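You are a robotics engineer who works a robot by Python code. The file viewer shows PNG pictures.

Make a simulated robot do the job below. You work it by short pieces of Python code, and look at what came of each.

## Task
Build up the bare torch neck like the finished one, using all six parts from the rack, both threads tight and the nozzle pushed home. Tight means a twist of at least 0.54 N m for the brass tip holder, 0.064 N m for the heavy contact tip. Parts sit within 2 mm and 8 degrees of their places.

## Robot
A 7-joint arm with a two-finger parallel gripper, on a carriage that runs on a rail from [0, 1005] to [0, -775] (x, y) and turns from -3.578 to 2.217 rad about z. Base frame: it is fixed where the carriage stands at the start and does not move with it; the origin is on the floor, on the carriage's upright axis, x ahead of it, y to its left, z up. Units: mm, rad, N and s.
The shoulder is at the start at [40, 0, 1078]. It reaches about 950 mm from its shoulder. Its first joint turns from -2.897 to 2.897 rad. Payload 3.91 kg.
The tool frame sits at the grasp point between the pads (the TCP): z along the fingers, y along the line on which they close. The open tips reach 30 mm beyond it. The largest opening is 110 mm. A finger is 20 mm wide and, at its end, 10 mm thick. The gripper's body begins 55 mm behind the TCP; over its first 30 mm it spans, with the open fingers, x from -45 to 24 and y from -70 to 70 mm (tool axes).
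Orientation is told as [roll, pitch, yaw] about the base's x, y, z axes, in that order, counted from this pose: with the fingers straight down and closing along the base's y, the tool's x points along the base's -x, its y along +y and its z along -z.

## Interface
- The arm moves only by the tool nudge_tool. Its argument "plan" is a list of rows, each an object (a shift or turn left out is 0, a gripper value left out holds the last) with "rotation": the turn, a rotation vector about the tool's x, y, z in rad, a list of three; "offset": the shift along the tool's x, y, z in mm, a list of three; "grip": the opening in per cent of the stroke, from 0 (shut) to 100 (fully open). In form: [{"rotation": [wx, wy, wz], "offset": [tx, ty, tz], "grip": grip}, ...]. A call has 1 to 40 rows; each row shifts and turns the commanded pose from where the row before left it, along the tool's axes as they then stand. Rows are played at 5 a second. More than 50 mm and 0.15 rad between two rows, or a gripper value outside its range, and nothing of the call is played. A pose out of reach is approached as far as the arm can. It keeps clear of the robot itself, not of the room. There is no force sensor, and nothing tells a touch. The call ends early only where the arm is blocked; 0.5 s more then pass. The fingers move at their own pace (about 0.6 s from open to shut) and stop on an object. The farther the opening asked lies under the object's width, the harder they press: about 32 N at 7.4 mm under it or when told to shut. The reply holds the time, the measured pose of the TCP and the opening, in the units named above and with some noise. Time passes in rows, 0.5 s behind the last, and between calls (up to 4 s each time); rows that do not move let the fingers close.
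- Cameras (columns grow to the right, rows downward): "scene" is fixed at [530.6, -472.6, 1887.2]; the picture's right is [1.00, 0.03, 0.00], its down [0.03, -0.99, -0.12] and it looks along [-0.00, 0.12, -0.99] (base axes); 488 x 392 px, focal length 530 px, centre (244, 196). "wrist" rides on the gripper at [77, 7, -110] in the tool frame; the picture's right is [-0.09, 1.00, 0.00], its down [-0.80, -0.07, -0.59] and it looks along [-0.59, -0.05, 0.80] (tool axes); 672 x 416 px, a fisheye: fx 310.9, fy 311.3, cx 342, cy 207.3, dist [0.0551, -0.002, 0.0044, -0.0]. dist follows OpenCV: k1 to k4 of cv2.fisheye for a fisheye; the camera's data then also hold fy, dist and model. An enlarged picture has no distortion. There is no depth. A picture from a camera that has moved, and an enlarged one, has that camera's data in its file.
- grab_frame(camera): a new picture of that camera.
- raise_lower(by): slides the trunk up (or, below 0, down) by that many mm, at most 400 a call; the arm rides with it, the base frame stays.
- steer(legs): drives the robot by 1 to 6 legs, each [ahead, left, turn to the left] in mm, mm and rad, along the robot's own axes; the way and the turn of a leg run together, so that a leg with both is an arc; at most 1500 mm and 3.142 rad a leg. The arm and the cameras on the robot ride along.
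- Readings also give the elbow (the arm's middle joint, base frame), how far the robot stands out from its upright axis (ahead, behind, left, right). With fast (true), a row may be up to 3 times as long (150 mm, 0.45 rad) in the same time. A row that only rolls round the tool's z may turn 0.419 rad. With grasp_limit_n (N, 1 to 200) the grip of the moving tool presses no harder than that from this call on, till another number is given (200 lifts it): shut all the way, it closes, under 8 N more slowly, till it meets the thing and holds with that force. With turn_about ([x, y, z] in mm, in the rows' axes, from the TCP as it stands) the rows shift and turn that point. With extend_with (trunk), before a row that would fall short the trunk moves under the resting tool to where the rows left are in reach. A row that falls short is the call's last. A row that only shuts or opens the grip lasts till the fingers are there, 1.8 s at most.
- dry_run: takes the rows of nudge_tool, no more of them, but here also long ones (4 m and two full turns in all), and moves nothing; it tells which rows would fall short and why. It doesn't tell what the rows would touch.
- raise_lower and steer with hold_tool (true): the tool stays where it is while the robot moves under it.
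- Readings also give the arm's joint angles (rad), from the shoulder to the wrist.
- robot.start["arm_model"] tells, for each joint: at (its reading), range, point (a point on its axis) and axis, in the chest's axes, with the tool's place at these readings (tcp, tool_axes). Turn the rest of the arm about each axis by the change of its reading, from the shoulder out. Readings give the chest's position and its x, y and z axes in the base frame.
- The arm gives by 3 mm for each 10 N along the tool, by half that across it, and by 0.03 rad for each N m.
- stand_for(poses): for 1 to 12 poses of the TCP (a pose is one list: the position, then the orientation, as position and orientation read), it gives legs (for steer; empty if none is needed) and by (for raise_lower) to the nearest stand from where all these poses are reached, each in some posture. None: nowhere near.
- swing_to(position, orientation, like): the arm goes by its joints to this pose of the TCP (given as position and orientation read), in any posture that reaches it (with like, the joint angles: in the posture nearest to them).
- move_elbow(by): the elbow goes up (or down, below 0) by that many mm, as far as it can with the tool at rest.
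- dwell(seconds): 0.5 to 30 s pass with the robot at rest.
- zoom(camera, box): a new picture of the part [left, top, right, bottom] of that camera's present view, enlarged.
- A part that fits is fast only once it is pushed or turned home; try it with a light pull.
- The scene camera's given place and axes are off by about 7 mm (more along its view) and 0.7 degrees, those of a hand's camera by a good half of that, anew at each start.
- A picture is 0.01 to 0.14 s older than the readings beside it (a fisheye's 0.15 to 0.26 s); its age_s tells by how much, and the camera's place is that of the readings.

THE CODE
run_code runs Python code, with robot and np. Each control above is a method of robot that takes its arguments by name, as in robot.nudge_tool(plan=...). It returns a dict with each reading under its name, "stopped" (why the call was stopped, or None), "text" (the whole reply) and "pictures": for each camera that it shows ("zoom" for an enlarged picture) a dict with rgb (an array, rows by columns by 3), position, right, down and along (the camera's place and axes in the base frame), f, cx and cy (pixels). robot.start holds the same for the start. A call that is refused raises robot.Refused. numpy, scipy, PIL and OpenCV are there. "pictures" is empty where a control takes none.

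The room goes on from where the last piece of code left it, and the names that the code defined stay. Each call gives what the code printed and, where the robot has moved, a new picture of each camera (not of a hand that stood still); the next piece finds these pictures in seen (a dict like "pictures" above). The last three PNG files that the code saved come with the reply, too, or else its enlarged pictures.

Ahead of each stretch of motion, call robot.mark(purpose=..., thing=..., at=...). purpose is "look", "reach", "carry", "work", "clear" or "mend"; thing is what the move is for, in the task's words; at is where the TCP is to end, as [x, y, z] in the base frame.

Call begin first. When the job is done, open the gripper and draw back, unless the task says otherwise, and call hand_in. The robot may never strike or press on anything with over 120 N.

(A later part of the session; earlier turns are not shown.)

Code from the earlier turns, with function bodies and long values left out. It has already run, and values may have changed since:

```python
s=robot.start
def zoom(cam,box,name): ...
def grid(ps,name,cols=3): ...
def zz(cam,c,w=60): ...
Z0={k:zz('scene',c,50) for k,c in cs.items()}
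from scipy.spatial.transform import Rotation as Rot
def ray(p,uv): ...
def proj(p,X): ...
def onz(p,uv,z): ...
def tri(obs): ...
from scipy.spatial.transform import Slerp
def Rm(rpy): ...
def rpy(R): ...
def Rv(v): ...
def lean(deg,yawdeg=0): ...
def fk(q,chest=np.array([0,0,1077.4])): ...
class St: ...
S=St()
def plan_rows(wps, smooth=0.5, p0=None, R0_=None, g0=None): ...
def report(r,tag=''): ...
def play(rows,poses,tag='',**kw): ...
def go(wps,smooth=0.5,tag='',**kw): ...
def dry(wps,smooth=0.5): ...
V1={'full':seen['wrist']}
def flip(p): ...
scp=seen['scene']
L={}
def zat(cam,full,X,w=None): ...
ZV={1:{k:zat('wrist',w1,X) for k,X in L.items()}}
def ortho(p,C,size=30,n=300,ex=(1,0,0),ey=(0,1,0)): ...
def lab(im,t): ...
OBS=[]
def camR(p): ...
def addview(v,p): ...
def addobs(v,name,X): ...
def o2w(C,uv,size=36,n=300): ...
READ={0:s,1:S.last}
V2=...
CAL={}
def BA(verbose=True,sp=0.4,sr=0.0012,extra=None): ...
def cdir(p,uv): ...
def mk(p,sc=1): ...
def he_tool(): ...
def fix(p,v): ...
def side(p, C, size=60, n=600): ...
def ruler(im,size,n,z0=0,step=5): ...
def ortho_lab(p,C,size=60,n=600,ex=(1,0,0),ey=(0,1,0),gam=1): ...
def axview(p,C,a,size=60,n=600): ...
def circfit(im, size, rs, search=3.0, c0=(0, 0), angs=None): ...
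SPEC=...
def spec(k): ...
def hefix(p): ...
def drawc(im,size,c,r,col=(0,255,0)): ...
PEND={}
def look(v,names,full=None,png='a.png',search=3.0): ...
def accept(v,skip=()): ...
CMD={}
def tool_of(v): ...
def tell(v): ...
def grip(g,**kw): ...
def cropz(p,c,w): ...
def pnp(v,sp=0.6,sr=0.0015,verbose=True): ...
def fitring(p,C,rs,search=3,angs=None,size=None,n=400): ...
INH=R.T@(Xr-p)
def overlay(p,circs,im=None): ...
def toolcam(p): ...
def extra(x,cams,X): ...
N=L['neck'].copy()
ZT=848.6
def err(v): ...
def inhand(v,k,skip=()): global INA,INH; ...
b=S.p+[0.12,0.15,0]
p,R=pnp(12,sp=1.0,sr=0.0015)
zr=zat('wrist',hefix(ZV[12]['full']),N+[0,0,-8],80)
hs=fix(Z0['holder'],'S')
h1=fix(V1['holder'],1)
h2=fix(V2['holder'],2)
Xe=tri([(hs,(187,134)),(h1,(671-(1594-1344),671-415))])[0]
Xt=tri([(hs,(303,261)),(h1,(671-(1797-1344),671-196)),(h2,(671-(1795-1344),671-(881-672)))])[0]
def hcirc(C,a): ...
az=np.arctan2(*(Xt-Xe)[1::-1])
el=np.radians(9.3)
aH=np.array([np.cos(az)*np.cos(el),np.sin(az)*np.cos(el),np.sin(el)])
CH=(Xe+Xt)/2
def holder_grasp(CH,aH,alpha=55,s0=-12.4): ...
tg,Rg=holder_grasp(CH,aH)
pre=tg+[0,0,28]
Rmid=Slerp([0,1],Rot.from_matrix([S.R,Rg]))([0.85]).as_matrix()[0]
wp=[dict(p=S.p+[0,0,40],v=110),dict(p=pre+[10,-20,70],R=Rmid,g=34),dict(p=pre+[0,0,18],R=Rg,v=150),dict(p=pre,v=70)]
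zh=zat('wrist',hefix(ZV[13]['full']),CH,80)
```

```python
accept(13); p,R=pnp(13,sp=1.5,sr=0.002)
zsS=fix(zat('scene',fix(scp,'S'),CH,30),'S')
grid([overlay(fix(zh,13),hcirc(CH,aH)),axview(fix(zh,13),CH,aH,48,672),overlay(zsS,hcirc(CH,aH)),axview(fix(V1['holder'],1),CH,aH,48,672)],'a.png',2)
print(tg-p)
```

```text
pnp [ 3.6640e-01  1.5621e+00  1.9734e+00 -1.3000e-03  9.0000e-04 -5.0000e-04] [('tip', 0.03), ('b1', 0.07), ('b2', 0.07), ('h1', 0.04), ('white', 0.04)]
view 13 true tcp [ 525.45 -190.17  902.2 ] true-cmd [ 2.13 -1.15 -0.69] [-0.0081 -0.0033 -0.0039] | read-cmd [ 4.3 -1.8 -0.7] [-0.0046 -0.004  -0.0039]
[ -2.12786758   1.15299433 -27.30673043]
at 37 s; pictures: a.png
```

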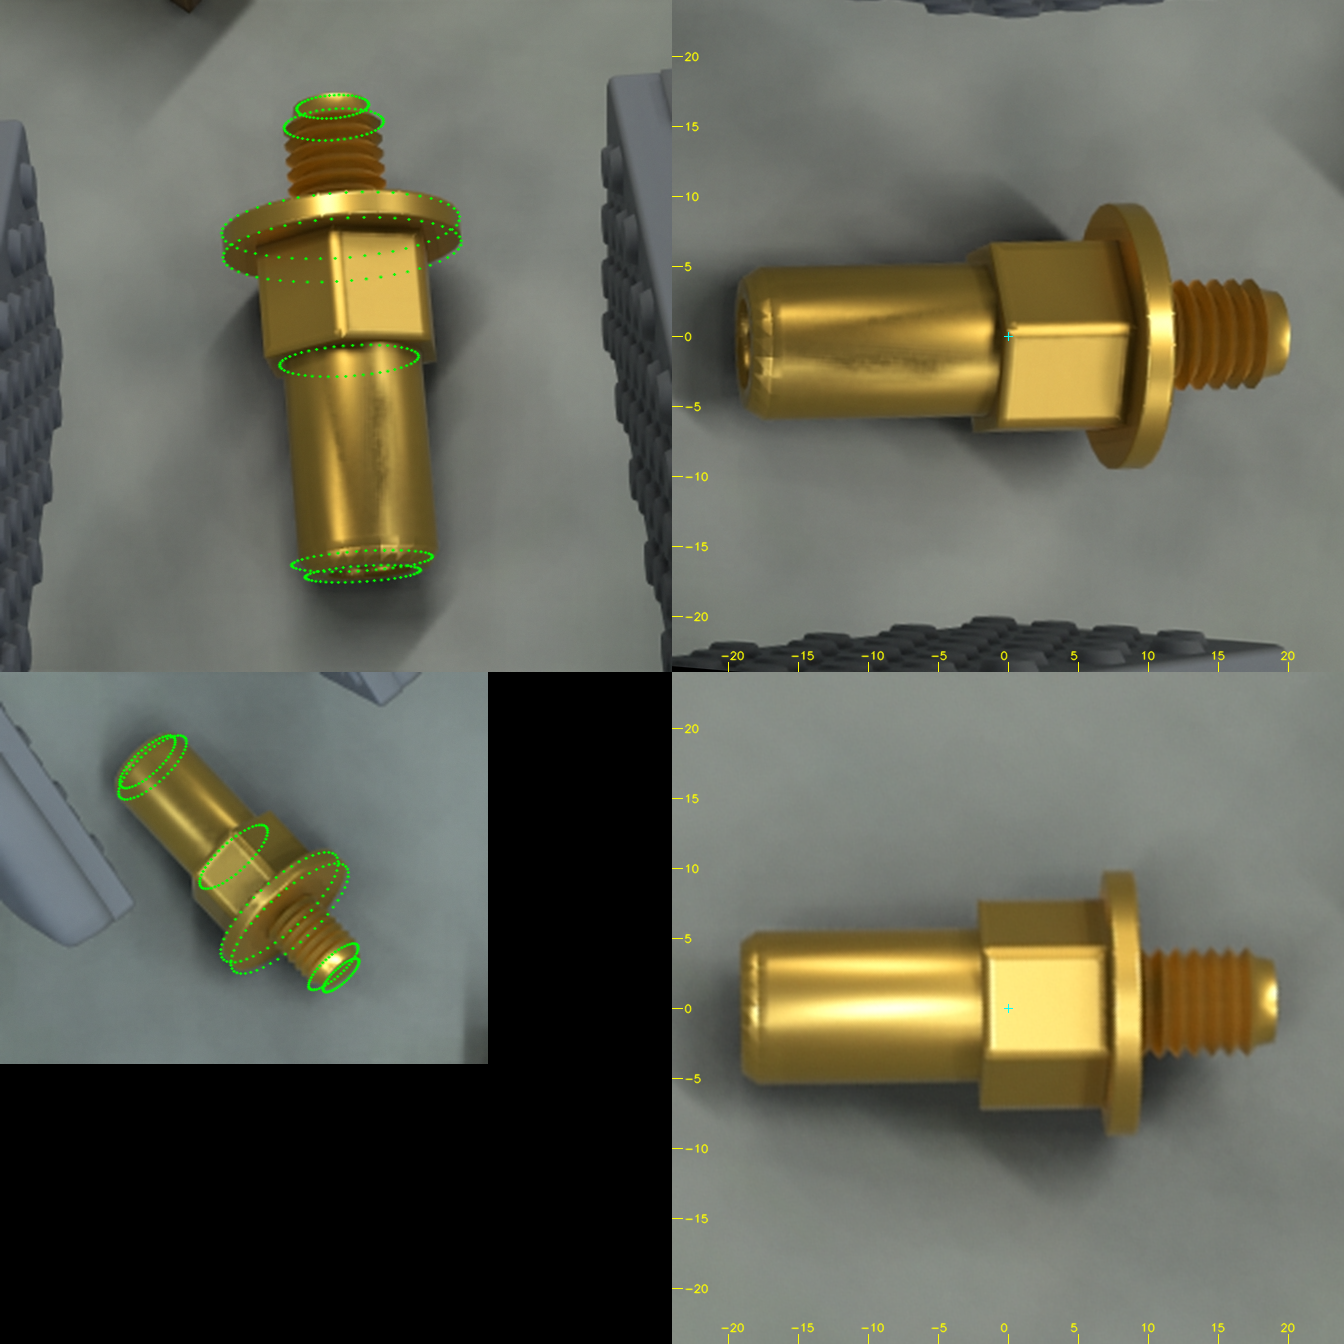

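```python
e,_=err(13); b=tg-e+[0,0,0.4]+0.3*Rg[:,1]
r=go([dict(p=b+[0,0,14],v=60),dict(p=b,v=40)],0.4)
if r['position'][2]-S.p[2]<2.0:
    grip(0)
    look(14,['tip','b1','b2','h1','white'])
    accept(14); p,R=pnp(14,sp=1.5,sr=0.002)
    zh=zat('wrist',fix(ZV[14]['full'],14),CH,80); zsS=fix(zat('scene',fix(scp,'S'),CH,30),'S')
    grid([overlay(fix(zh,14),hcirc(CH,aH)),axview(fix(zh,14),CH,aH,48,672),overlay(zsS,hcirc(CH,aH))],'b.png',2)
```

```text
t 38.0 pos [524.2, -190.2, 874.6] rpy [0.0, 0.968, 2.286] w 37.0 | err [ 3.2 -2.1 -1.4] [-0.0061 -0.0053 -0.0069] | q [-0.901, 0.911, -0.129, 1.702, -1.082, 1.03, -0.644] stopped None
grip t 38.6 pos [524.0, -190.2, 874.7] rpy [0.006, 0.963, 2.295] w 9.6 | err [ 3.  -2.1 -1.3] [-0.0046  0.0005 -0.0028] | q [-0.897, 0.911, -0.126, 1.698, -1.079, 1.031, -0.651] stopped None
pnp [-5.0500e-02 -3.0100e-02 -1.1692e+00 -9.0000e-04  1.7000e-03  2.0000e-04] [('tip', 0.02), ('b1', 0.06), ('b2', 0.03), ('h1', 0.06)]
view 14 true tcp [ 524.05 -189.21  873.98] true-cmd [ 3.08 -1.15 -2.  ] [-0.0067  0.0003 -0.0046] | read-cmd [ 3.  -2.1 -1.3] [-0.0046  0.0005 -0.0028]
at 39 s; pictures: scene, wrist, a.png, b.png
```

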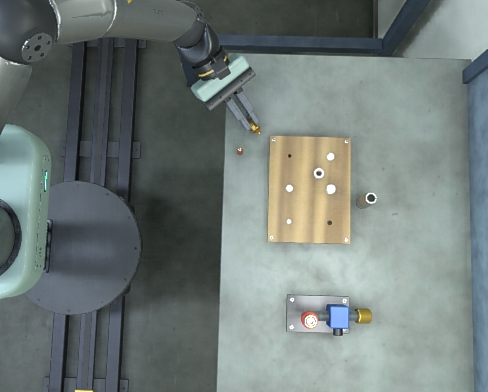

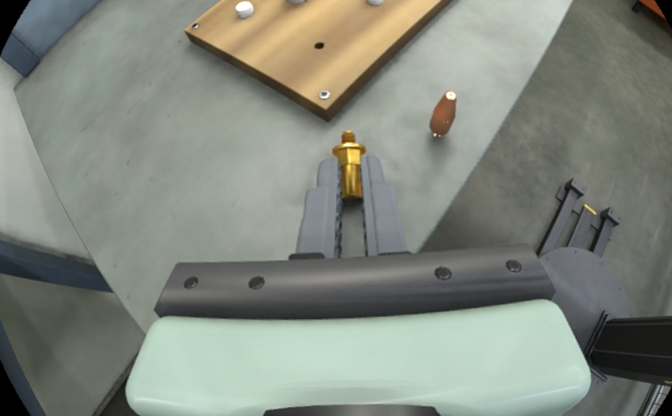

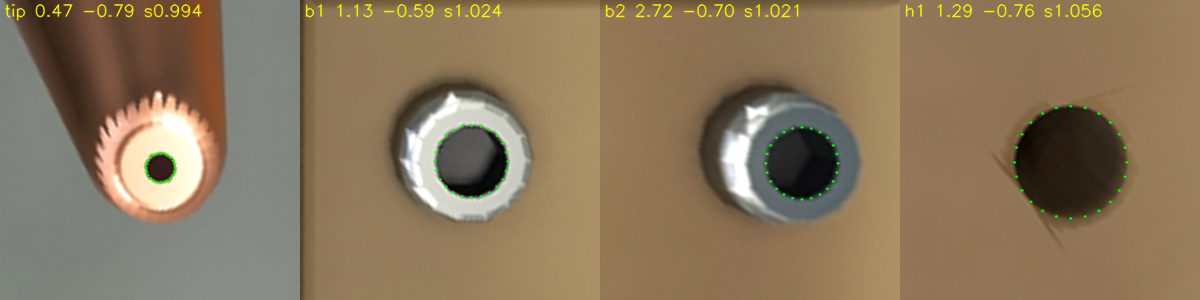

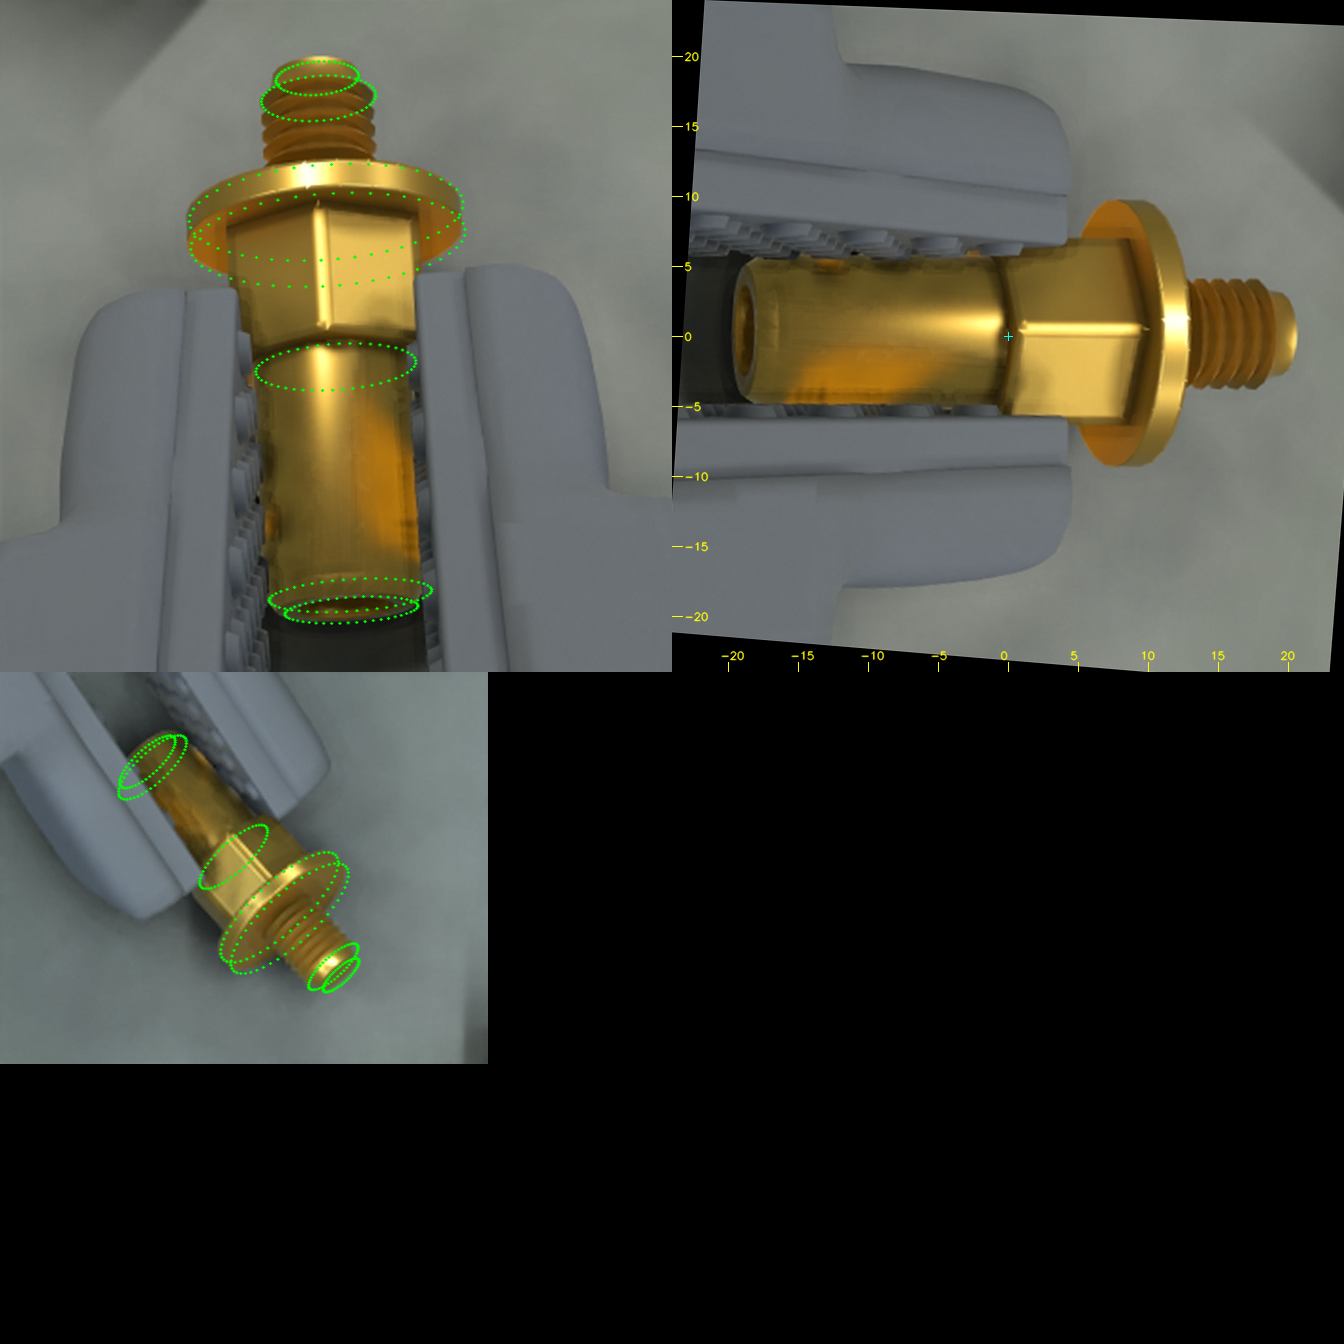

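```python
Ct=R.T@(CH+0.2*aH-p); at_=R.T@aH; print(Ct,at_); Ct[1]=0; at_[1]=0; at_/=np.linalg.norm(at_)
beta=np.degrees(np.arctan2(at_[0],at_[2])); psi=70
Ri=lean(beta,psi); print(beta,Ri@at_)
hov=N+[0,0,5]-Ri@(Ct+19*at_)-np.array([1.0,-2.0,-0.7]); print(hov)
Rmid=Slerp([0,1],Rot.from_matrix([S.R,Ri]))([0.04,0.9]).as_matrix()
wp=[dict(p=S.p+[0,0,55],R=Rmid[0],v=130),dict(p=hov+[-15,25,50],R=Rmid[1]),dict(p=hov+[0,0,25],R=Ri,v=120),dict(p=hov,v=60)]
r=dry(wp+[dict(p=hov-[0,0,15])])
if 'every row' in r['text']:
    robot.mark(purpose='carry',thing='brass tip holder',at=[float(x) for x in hov-[0,0,10]])
    r=go(wp,0.6)
    look(15,['n3','b4','b3','b1','b2','h2','white','nozzle','tip'],search=4)
    zh=zat('wrist',hefix(ZV[15]['full']),N+[0,0,12],90); zsS=fix(zat('scene',fix(scp,'S'),N+[0,0,20],30),'S')
    grid([zh,zsS],'b.png',2)
```

```text
[ 2.86876506  0.20077628 34.72800742] [ 0.69495589 -0.00385669  0.71904203]
44.02411413069466 [ 1.31421364e-17  1.36044201e-16 -1.00000000e+00]
[ 636.64289069 -593.42207481 1041.63843575]
22 every row is in reach
 t 43.1 pos [638.3, -595.0, 1040.7] rpy [0.0, -0.763, 1.216] w 9.6 | err [ 1.7 -1.6 -0.9] [-0.005   0.0018 -0.0057] | q [0.714, 0.77, 0.405, 1.347, 0.529, 1.168, -1.862] stopped None
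at 43 s; pictures: scene, wrist, a.png, b.png
```

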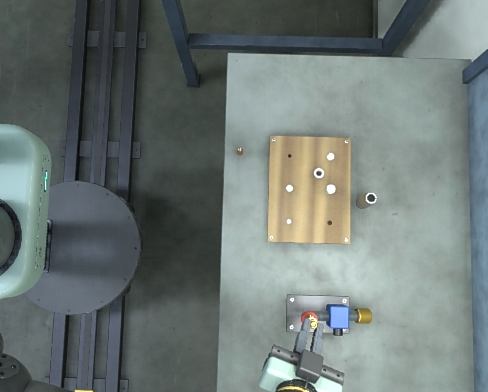

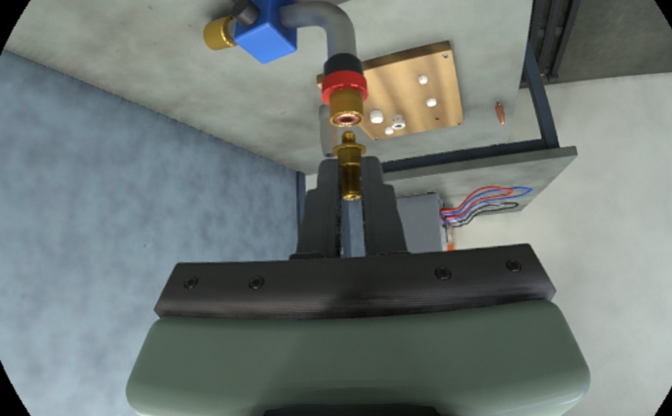

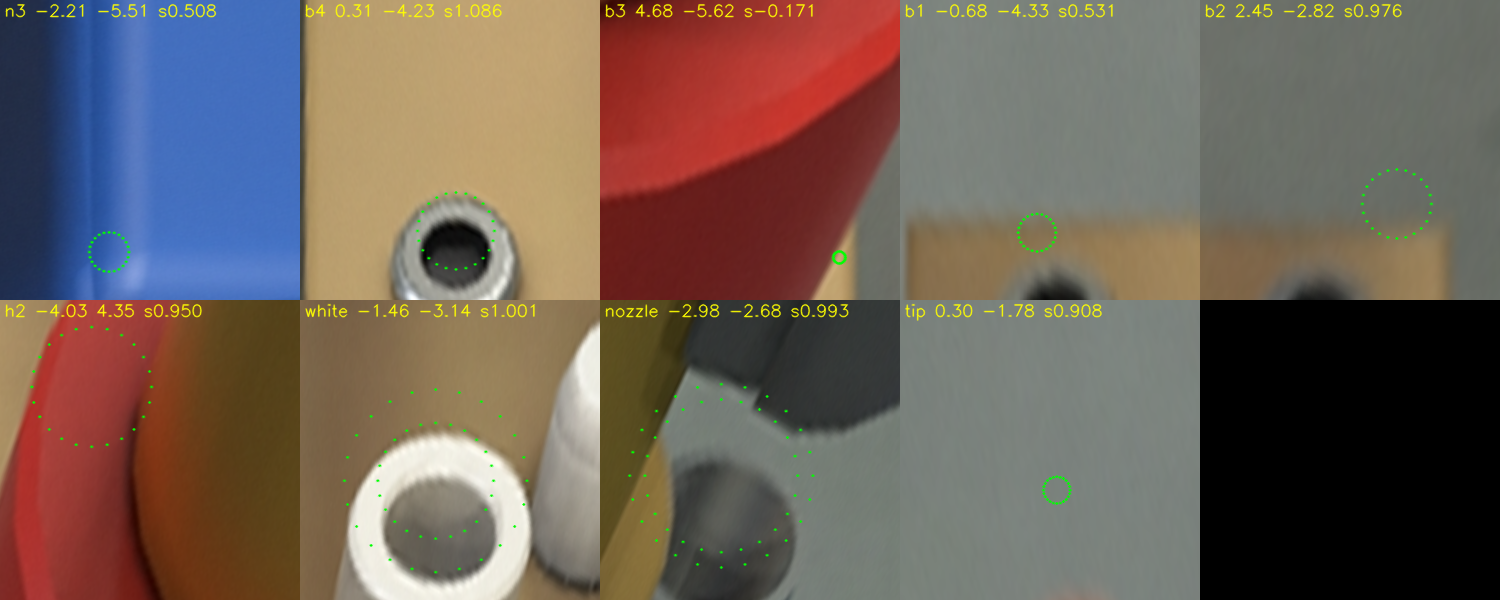

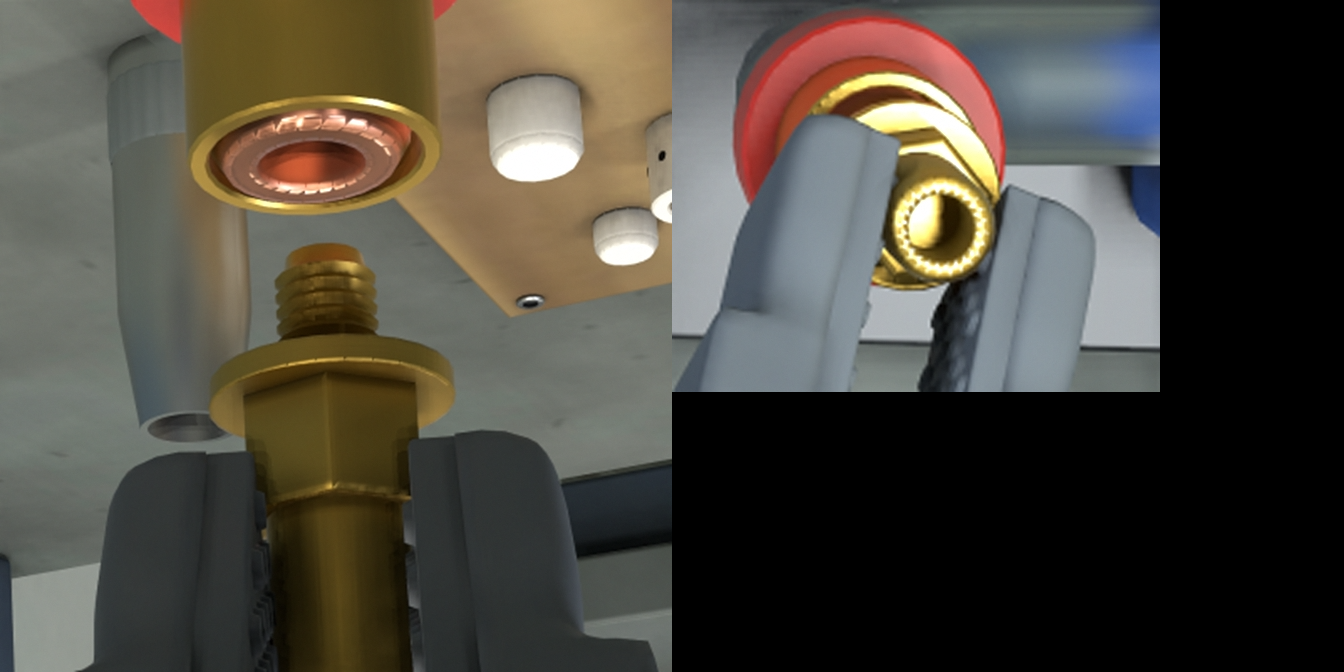

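```python
def seed(v,k,Xw):
    q=hefix(ZV[v]['full']); d=camR(q).T@(np.array(Xw)-q['position']); OBS.append((v,k,d/np.linalg.norm(d)))
def refit(v,names,search=1.5,png='a.png'):
    ims=[]; PEND[v]={}
    for k in names:
        if k not in ZV[v]:
            z=zat('wrist',fix(ZV[v]['full'],v),L[k],64)
            if z is None: continue
            ZV[v][k]=z
        q=fix(ZV[v][k],v); rs=spec(k); size=2*max(r for r,_ in rs)+12
        im=np.ascontiguousarray(ortho(q,L[k],size,300)); c,scl,scr=circfit(im,size,rs,search)
        for r_,_ in rs: drawc(im,size,c,r_*scl)
        Xw=L[k]+[c[0],c[1],0]; d=camR(q).T@(Xw-q['position']); PEND[v][k]=d/np.linalg.norm(d)
        ims.append(lab(im,'%s %.2f %.2f s%.3f'%(k,c[0],c[1],scl)))
    grid(ims,png,min(5,len(ims)))
def clearobs(v): OBS[:]=[o for o in OBS if o[0]!=v]
seed(15,'b4',L['b4']+[0.34,-5.36,0]); seed(15,'white',L['white']+[-0.97,-8.2,0]); OBS.append((15,'neck',cdir(zh,(314,164))))
pnp(15,sp=1.5,sr=0.002)
refit(15,['neck','b4','b1','b2','white','tip','h1'],search=2)
```

```text
pnp [-3.2740e-01  1.0792e+00  2.0218e+00  2.2000e-03 -6.0000e-04  5.0000e-04] [('b4', 0.01), ('white', 0.02), ('neck', 0.0)]
view 15 true tcp [ 637.36 -595.36 1044.42] true-cmd [ 0.71 -1.94  2.78] [-0.007   0.0023 -0.0039] | read-cmd [ 1.7 -1.6 -0.9] [-0.005   0.0018 -0.0057]
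at 43 s; pictures: a.png
```

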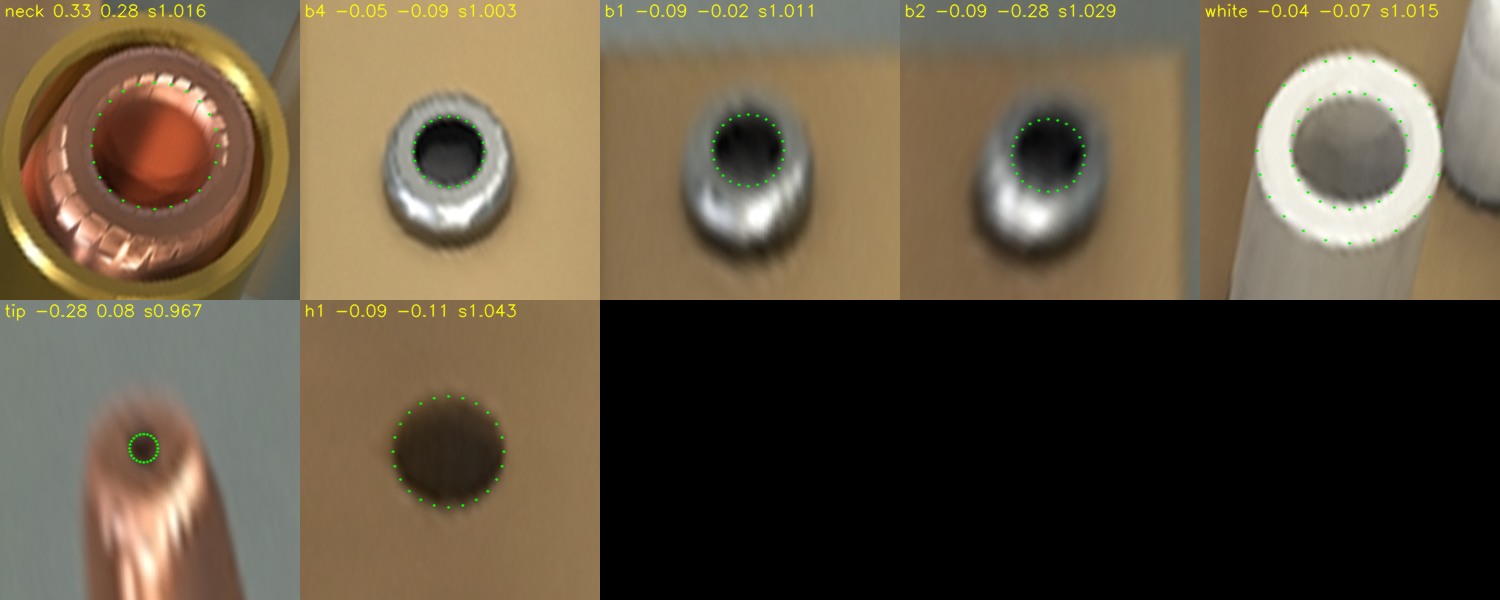

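```python
clearobs(15); accept(15); p,R=pnp(15,sp=1.5,sr=0.002)
Cw=p+R@Ct; aw=R@at_; print('centre',Cw,'axis',aw,'stud end',Cw+19*aw,'top',Cw-19*aw,'neck',N)
Xw,scl,im=fitring(zsS,Cw-19*aw,[(3.2,1),(4.6,-1)],1.5,size=24); print('scene top',Xw,scl)
zh2=zat('wrist',fix(ZV[15]['full'],15),Cw,90)
grid([overlay(fix(zh2,15),hcirc(Cw,aw)+[(N,4.25),(N,6.7)]),im,side(fix(zh2,15),N+[0,0,20],60,672),overlay(zsS,[(N-[0,0,16],13.9),(N-[0,0,.3],10),(Cw+7*aw,9.5)])],'a.png',2)
```

```text
pnp [-4.6000e-01  1.4871e+00  1.5363e+00  2.8000e-03 -1.0000e-03  1.0000e-04] [('neck', 0.0), ('b4', 0.02), ('b1', 0.06), ('b2', 0.04), ('white', 0.01), ('tip', 0.06), ('h1', 0.02)]
view 15 true tcp [ 637.28 -594.96 1044.04] true-cmd [ 0.64 -1.53  2.4 ] [-0.0064  0.0018 -0.0043] | read-cmd [ 1.7 -1.6 -0.9] [-0.005   0.0018 -0.0057]
centre [ 644.87234771 -574.42094039 1016.9281212 ] axis [-0.00182547 -0.00643271 -0.99997764] stud end [ 644.83766381 -574.54316188  997.92854597] top [ 644.90703162 -574.29871889 1035.92769643] neck [ 645.1919028  -574.68133453  989.97367317]
scene top [ 644.4943563  -574.76044247 1035.92769643] 1.029651354742291
at 43 s; pictures: a.png
```

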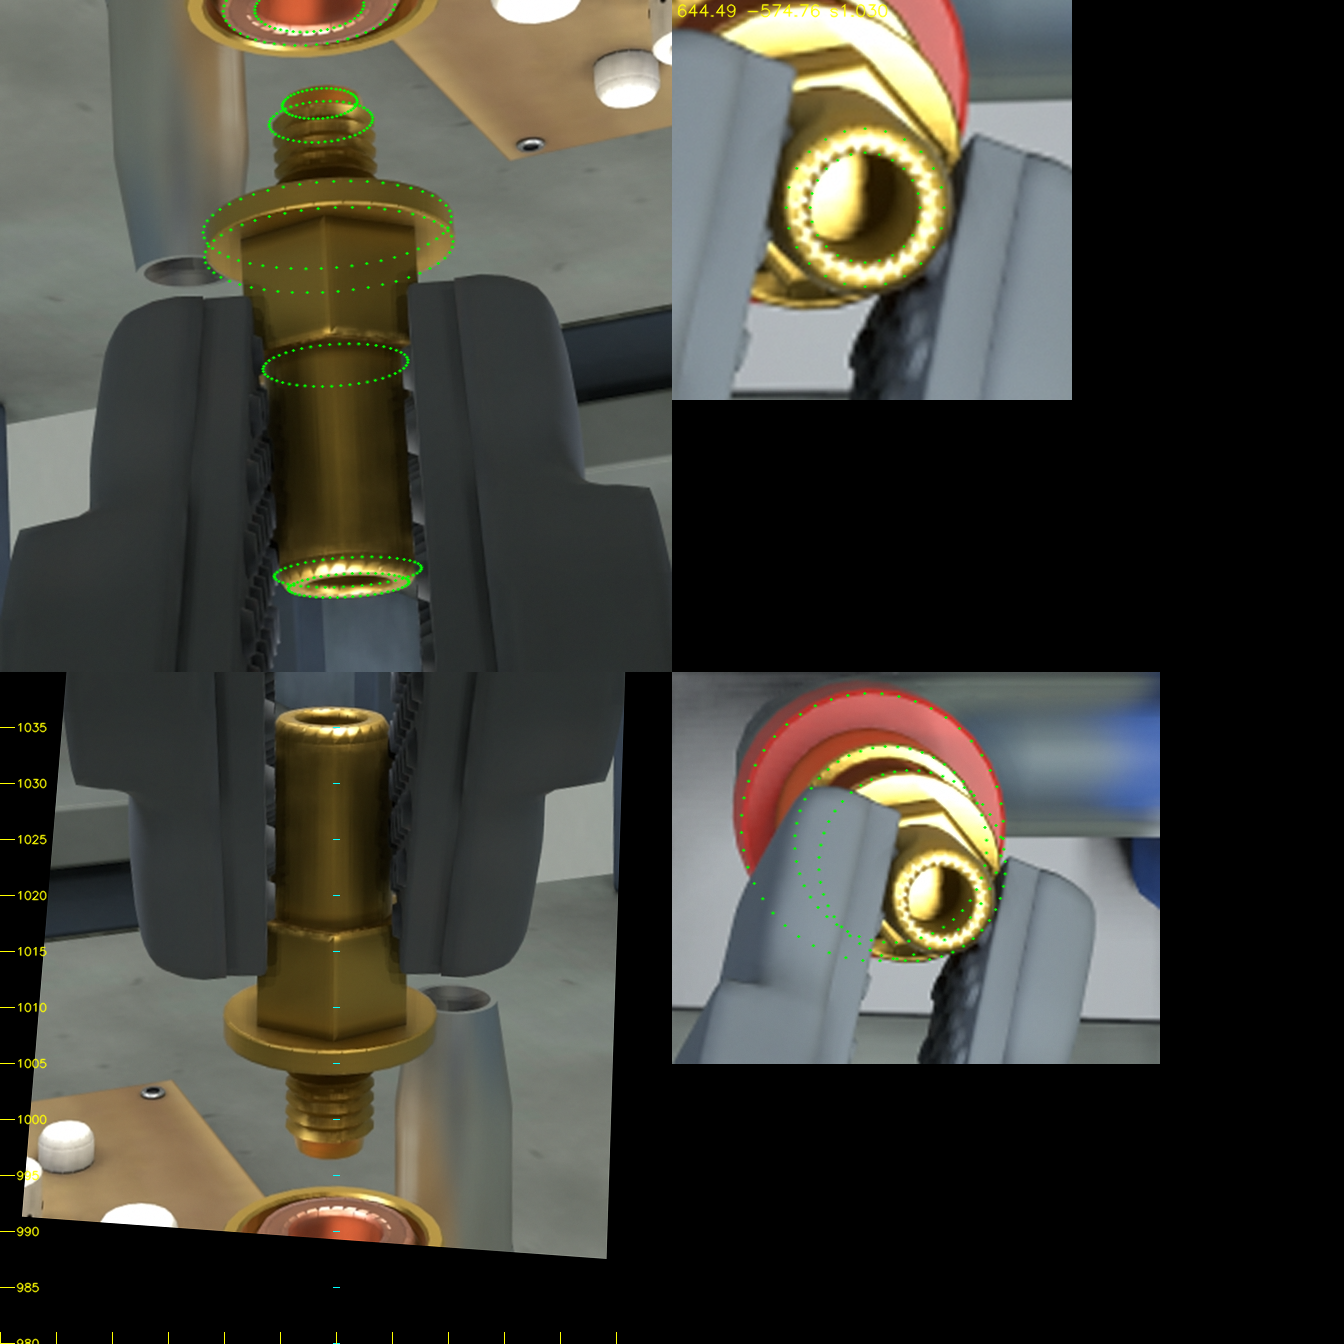

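```python
b=S.p+[0.5,-0.1,0]
r=go([dict(p=b+[0,0,-4],v=15),dict(p=b+[0,0,-14],v=12)],0.3)
def look2(v,names,prev,skip=(),**kw):
    # seed with the previous view's true-minus-commanded pose
    full=robot.grab_frame(camera='wrist')['pictures']['wrist']; addview(v,full); READ[v]=S.last; CMD[v]=(S.p.copy(),S.R.copy()); ZV[v]={'full':full}
    e,dR=err(prev); c,Rt=he_tool(); R=dR@S.R; CAL['cams'][v]=(S.p+e+R@c,R@Rt)
    refit(v,names,**kw)
look2(16,['b4','b1','b2','white','tip','h1'],15,search=4)
zh=zat('wrist',fix(ZV[16]['full'],16),N+[0,0,12],90)
grid([side(fix(zh,16),N+[0,0,12],50,672)],'b.png',1)
```

```text
t 44.9 pos [637.6, -594.9, 1033.6] rpy [-0.002, -0.765, 1.218] w 9.6 | err [ 0.5 -1.4  6. ] [-0.0037 -0.0002 -0.0051] | q [0.716, 0.785, 0.407, 1.354, 0.531, 1.152, -1.876] stopped None
at 45 s; pictures: scene, wrist, a.png, b.png
```

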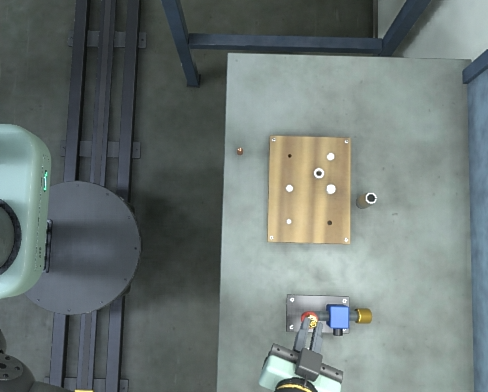

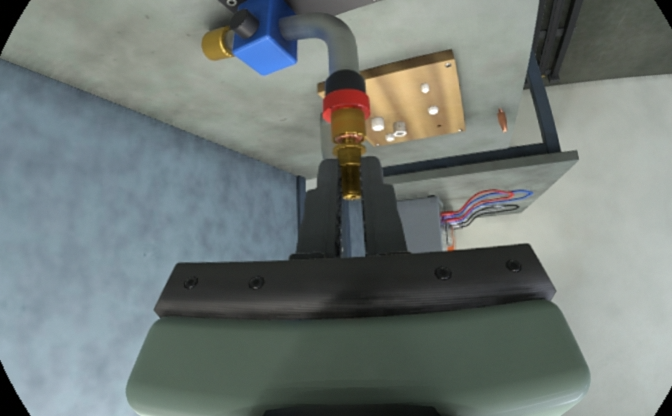

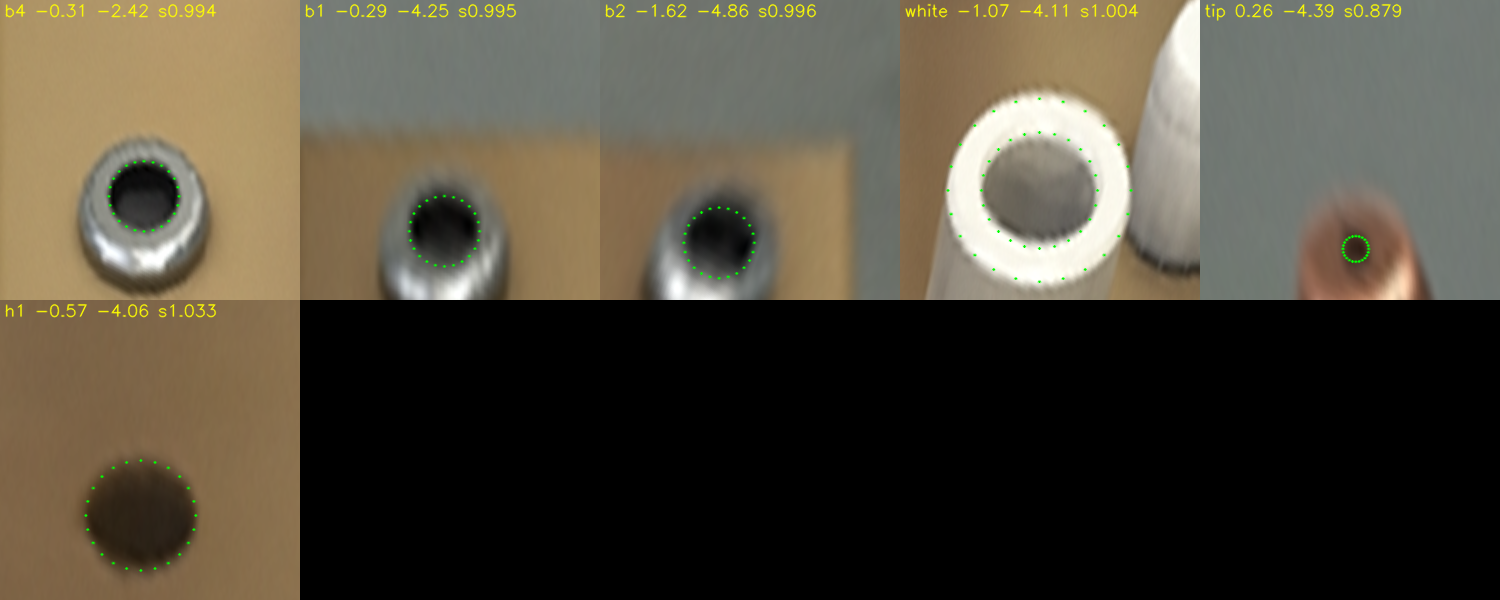

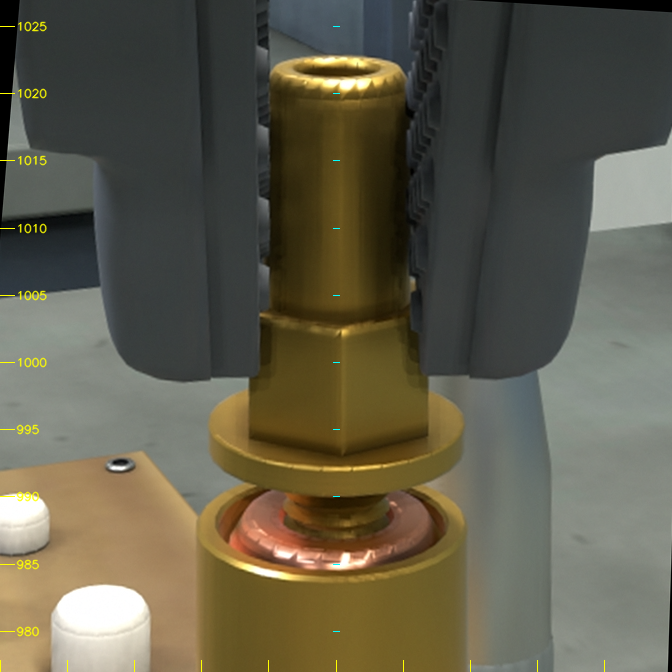

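```python
accept(16); pnp(16,sp=2,sr=0.003)
refit(16,['b4','b1','b2','white','tip','h1']); clearobs(16); accept(16); p,R=pnp(16,sp=2,sr=0.003)
Cw=p+R@Ct; aw=R@at_; print('centre',Cw,'axis',aw,'stud end',Cw+19*aw)
grid([overlay(fix(zh,16),hcirc(Cw,aw)+[(N,6.7),(N-[0,0,.3],10)]),side(fix(zh,16),N+[0,0,12],50,672)],'b.png',2)
for v in (13,14,15,16): print(v,np.round(fk(READ[v]['joint angles'],np.array([0,-449.5,1077.4]))[0]-CMD[v][0],1))
```

```text
pnp [ 7.591e-01 -8.000e-01 -2.987e-01 -1.000e-04  2.000e-03 -2.000e-04] [('b4', 0.01), ('b1', 0.04), ('b2', 0.01), ('white', 0.02), ('tip', 0.05), ('h1', 0.01)]
view 16 true tcp [ 637.85 -594.81 1031.19] true-cmd [ 0.71 -1.29  3.55] [-0.0052  0.0004 -0.0043] | read-cmd [ 0.5 -1.4  6. ] [-0.0037 -0.0002 -0.0051]
pnp [ 7.471e-01 -8.062e-01 -2.984e-01 -1.000e-04  1.900e-03 -2.000e-04] [('b4', 0.01), ('b1', 0.05), ('b2', 0.01), ('white', 0.01), ('tip', 0.05), ('h1', 0.01)]
view 16 true tcp [ 637.84 -594.82 1031.19] true-cmd [ 0.7  -1.3   3.55] [-0.0052  0.0004 -0.0043] | read-cmd [ 0.5 -1.4  6. ] [-0.0037 -0.0002 -0.0051]
centre [ 645.47192231 -574.25066068 1004.11639205] axis [-3.91688471e-04 -5.16262094e-03 -9.99986597e-01] stud end [ 645.46448023 -574.34875048  985.1166467 ]
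13 [ 2.5 -1.1 -1.9]
14 [ 3.7 -0.4 -0.9]
15 [ 2.  -0.9  0.6]
16 [ 2.  -0.8  4.2]
at 45 s; pictures: a.png, b.png
```

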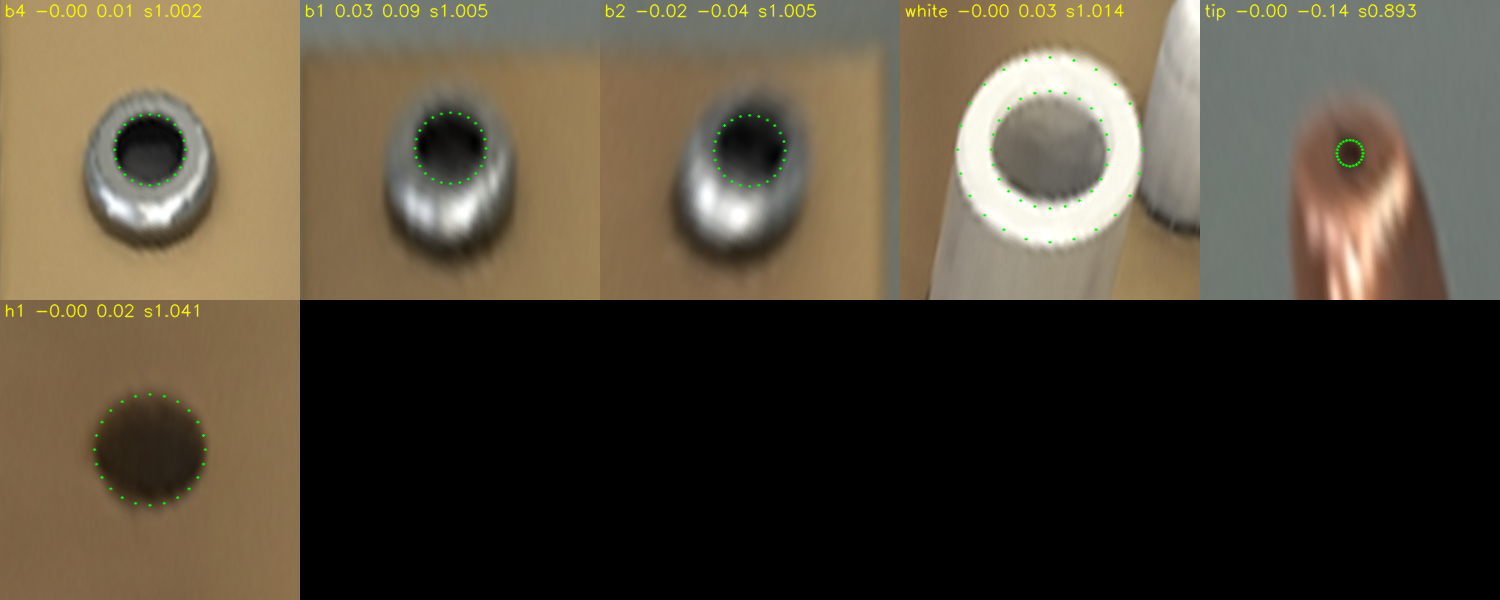

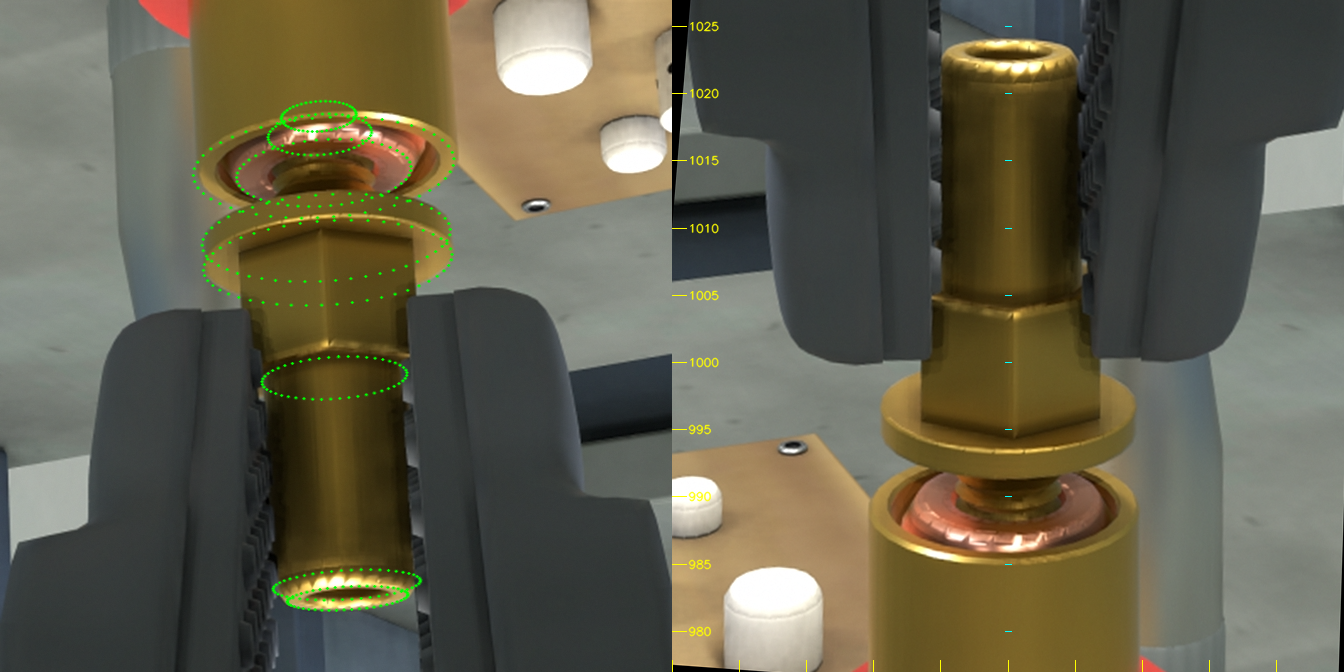

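```python
robot.mark(purpose='reach',thing='brass tip holder',at=[645.2,-574.7,1038.0])
grip(26)
P0=S.p+S.R@np.array([0,0,25.]); P1=np.array([N[0]-0.8,N[1]+1.8,1013.5])
wp=[]
for f in np.linspace(0,1,7)[1:]:
    Rk=lean(beta*(1-f),psi+(143-psi)*f); wp.append(dict(p=P0+(P1-P0)*f+[0,0,4*np.sin(np.pi*f)]-Rk@np.array([0,0,25.]),R=Rk))
r=go(wp,0.5); print(r['text'])
look(17,['n1','n2','n3','b4','b3','h2','white','nozzle'])
zh=zat('wrist',hefix(ZV[17]['full']),N+[0,0,15],80); grid([zh],'b.png',1)
```

```text
grip t 45.6 pos [638.8, -595.3, 1026.2] rpy [-0.002, -0.765, 1.218] w 29.0 | err [ 1.7 -1.8 -1.4] [-0.0037 -0.0002 -0.0051] | q [0.717, 0.791, 0.407, 1.36, 0.531, 1.145, -1.883] stopped None
 t 48.6 pos [646.0, -574.2, 1038.2] rpy [0.003, 0.003, 2.493] w 29.0 | err [ 1.6 -1.3 -0.3] [-0.0042 -0.0006 -0.0028] | q [0.412, 0.717, 0.358, 1.271, -0.255, 1.196, -2.536] stopped None
t: 48.6
position: [646.0, -574.2, 1038.2]
orientation: [0.003, 0.003, 2.493]
width: 29.0
joint angles: [0.412, 0.717, 0.358, 1.271, -0.255, 1.196, -2.536]
elbow: [298.4, -549.5, 1341.7]
joints allow a turn about the tool's z of: [6.283, -0.698]
trunk travel left (down, up): [-523.0, 67.0]
robot x, y, heading: [-1.9, -451.1, 0.003]
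stands out: [729.0, 209.0, 1666.0, 534.0]
chest position: [0.2, -449.5, 1078.4]
chest axes: [[1.0, 0.0, 0.0001], [0.0, 1.0, 0.0], [-0.0001, 0.0, 1.0]]
at 49 s; pictures: scene, wrist, a.png, b.png
```

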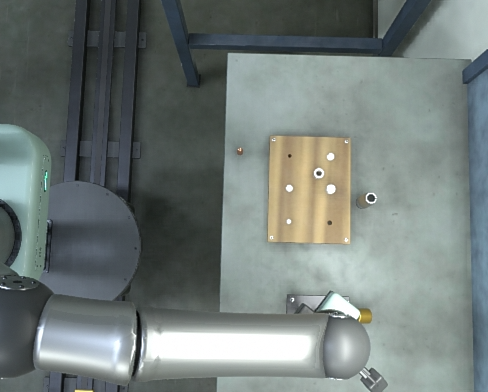

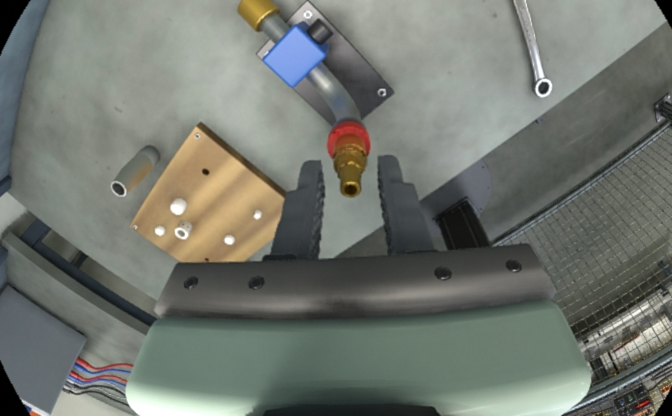

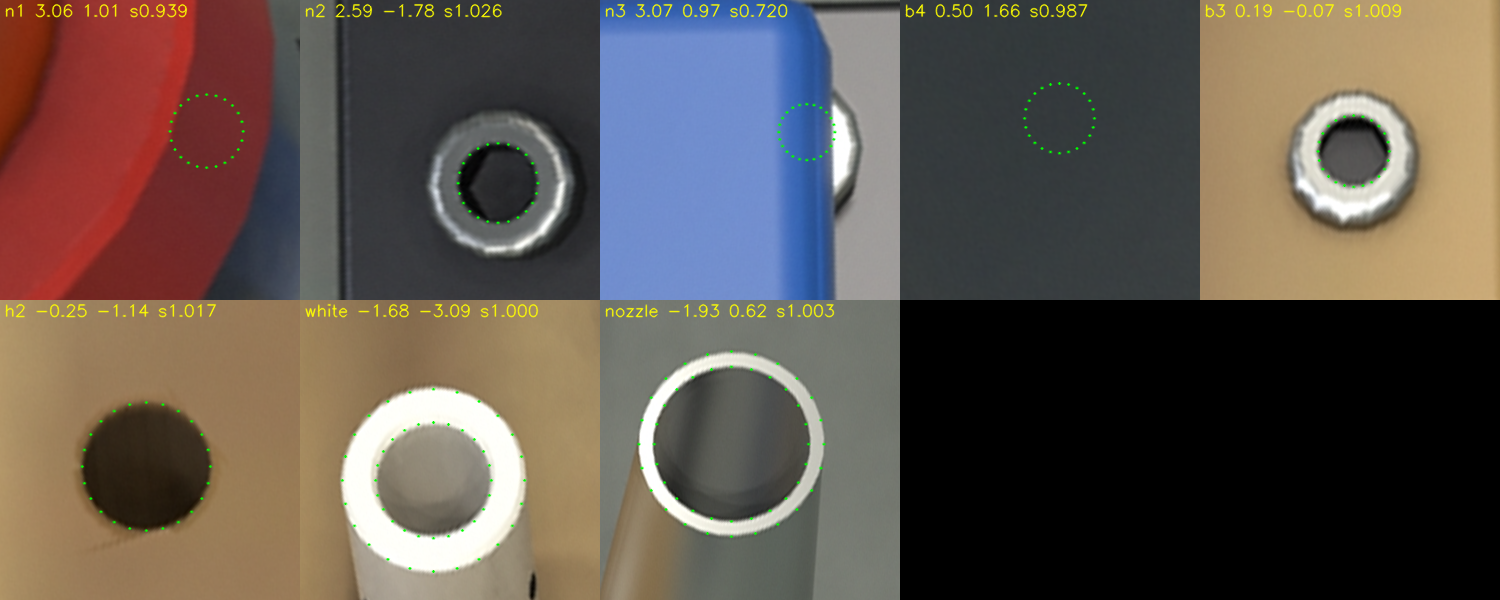

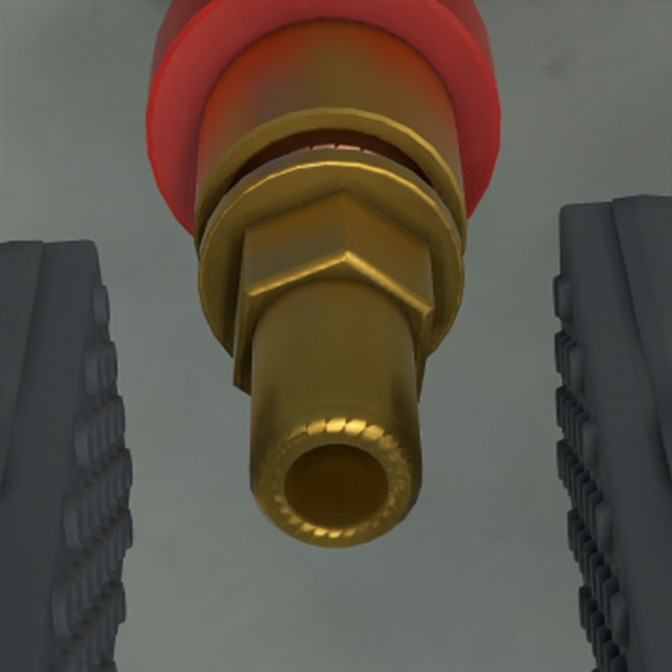

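```python
accept(17,skip=('n1','n3','b4')); p,R=pnp(17,sp=1.5,sr=0.002)
SPEC['htop']=[(3.3,1)]
Xw,scl,im=fitring(fix(zh,17),N+[0,0,33.1],SPEC['htop'],1.5,size=20); print(Xw-N,scl)
up=np.array([0,0,1.])
def hexpts(C,ang,z0,z1,r=7.45):
    return [np.array(C)+[r*np.cos(ang+k*np.pi/3),r*np.sin(ang+k*np.pi/3),z] for k in range(6) for z in (z0,z1)]
grid([overlay(fix(zh,17),hcirc(N+[0,0,14.1],-up)[:5]+[(N-[0,0,.3],10),(N-[0,0,16],13.9)]),im],'a.png',2)
print('tool axis at holder height',p+R@[0,0,23]-N)
```

```text
pnp [ 0.1932 -1.5015 -1.0875  0.0066  0.0109 -0.0146] [('n2', 0.08), ('b3', 0.2), ('h2', 0.1), ('white', 0.25), ('nozzle', 0.24)]
view 17 true tcp [ 645.44 -574.84 1037.82] true-cmd [ 1.05 -1.96 -0.68] [ 0.0009  0.0093 -0.016 ] | read-cmd [ 1.6 -1.3 -0.3] [-0.0042 -0.0006 -0.0028]
[-0.61063061  0.69085693 33.1       ] 0.9951952295545066
tool axis at holder height [ 0.03837997 -0.14036799 24.84665357]
at 49 s; pictures: a.png
```

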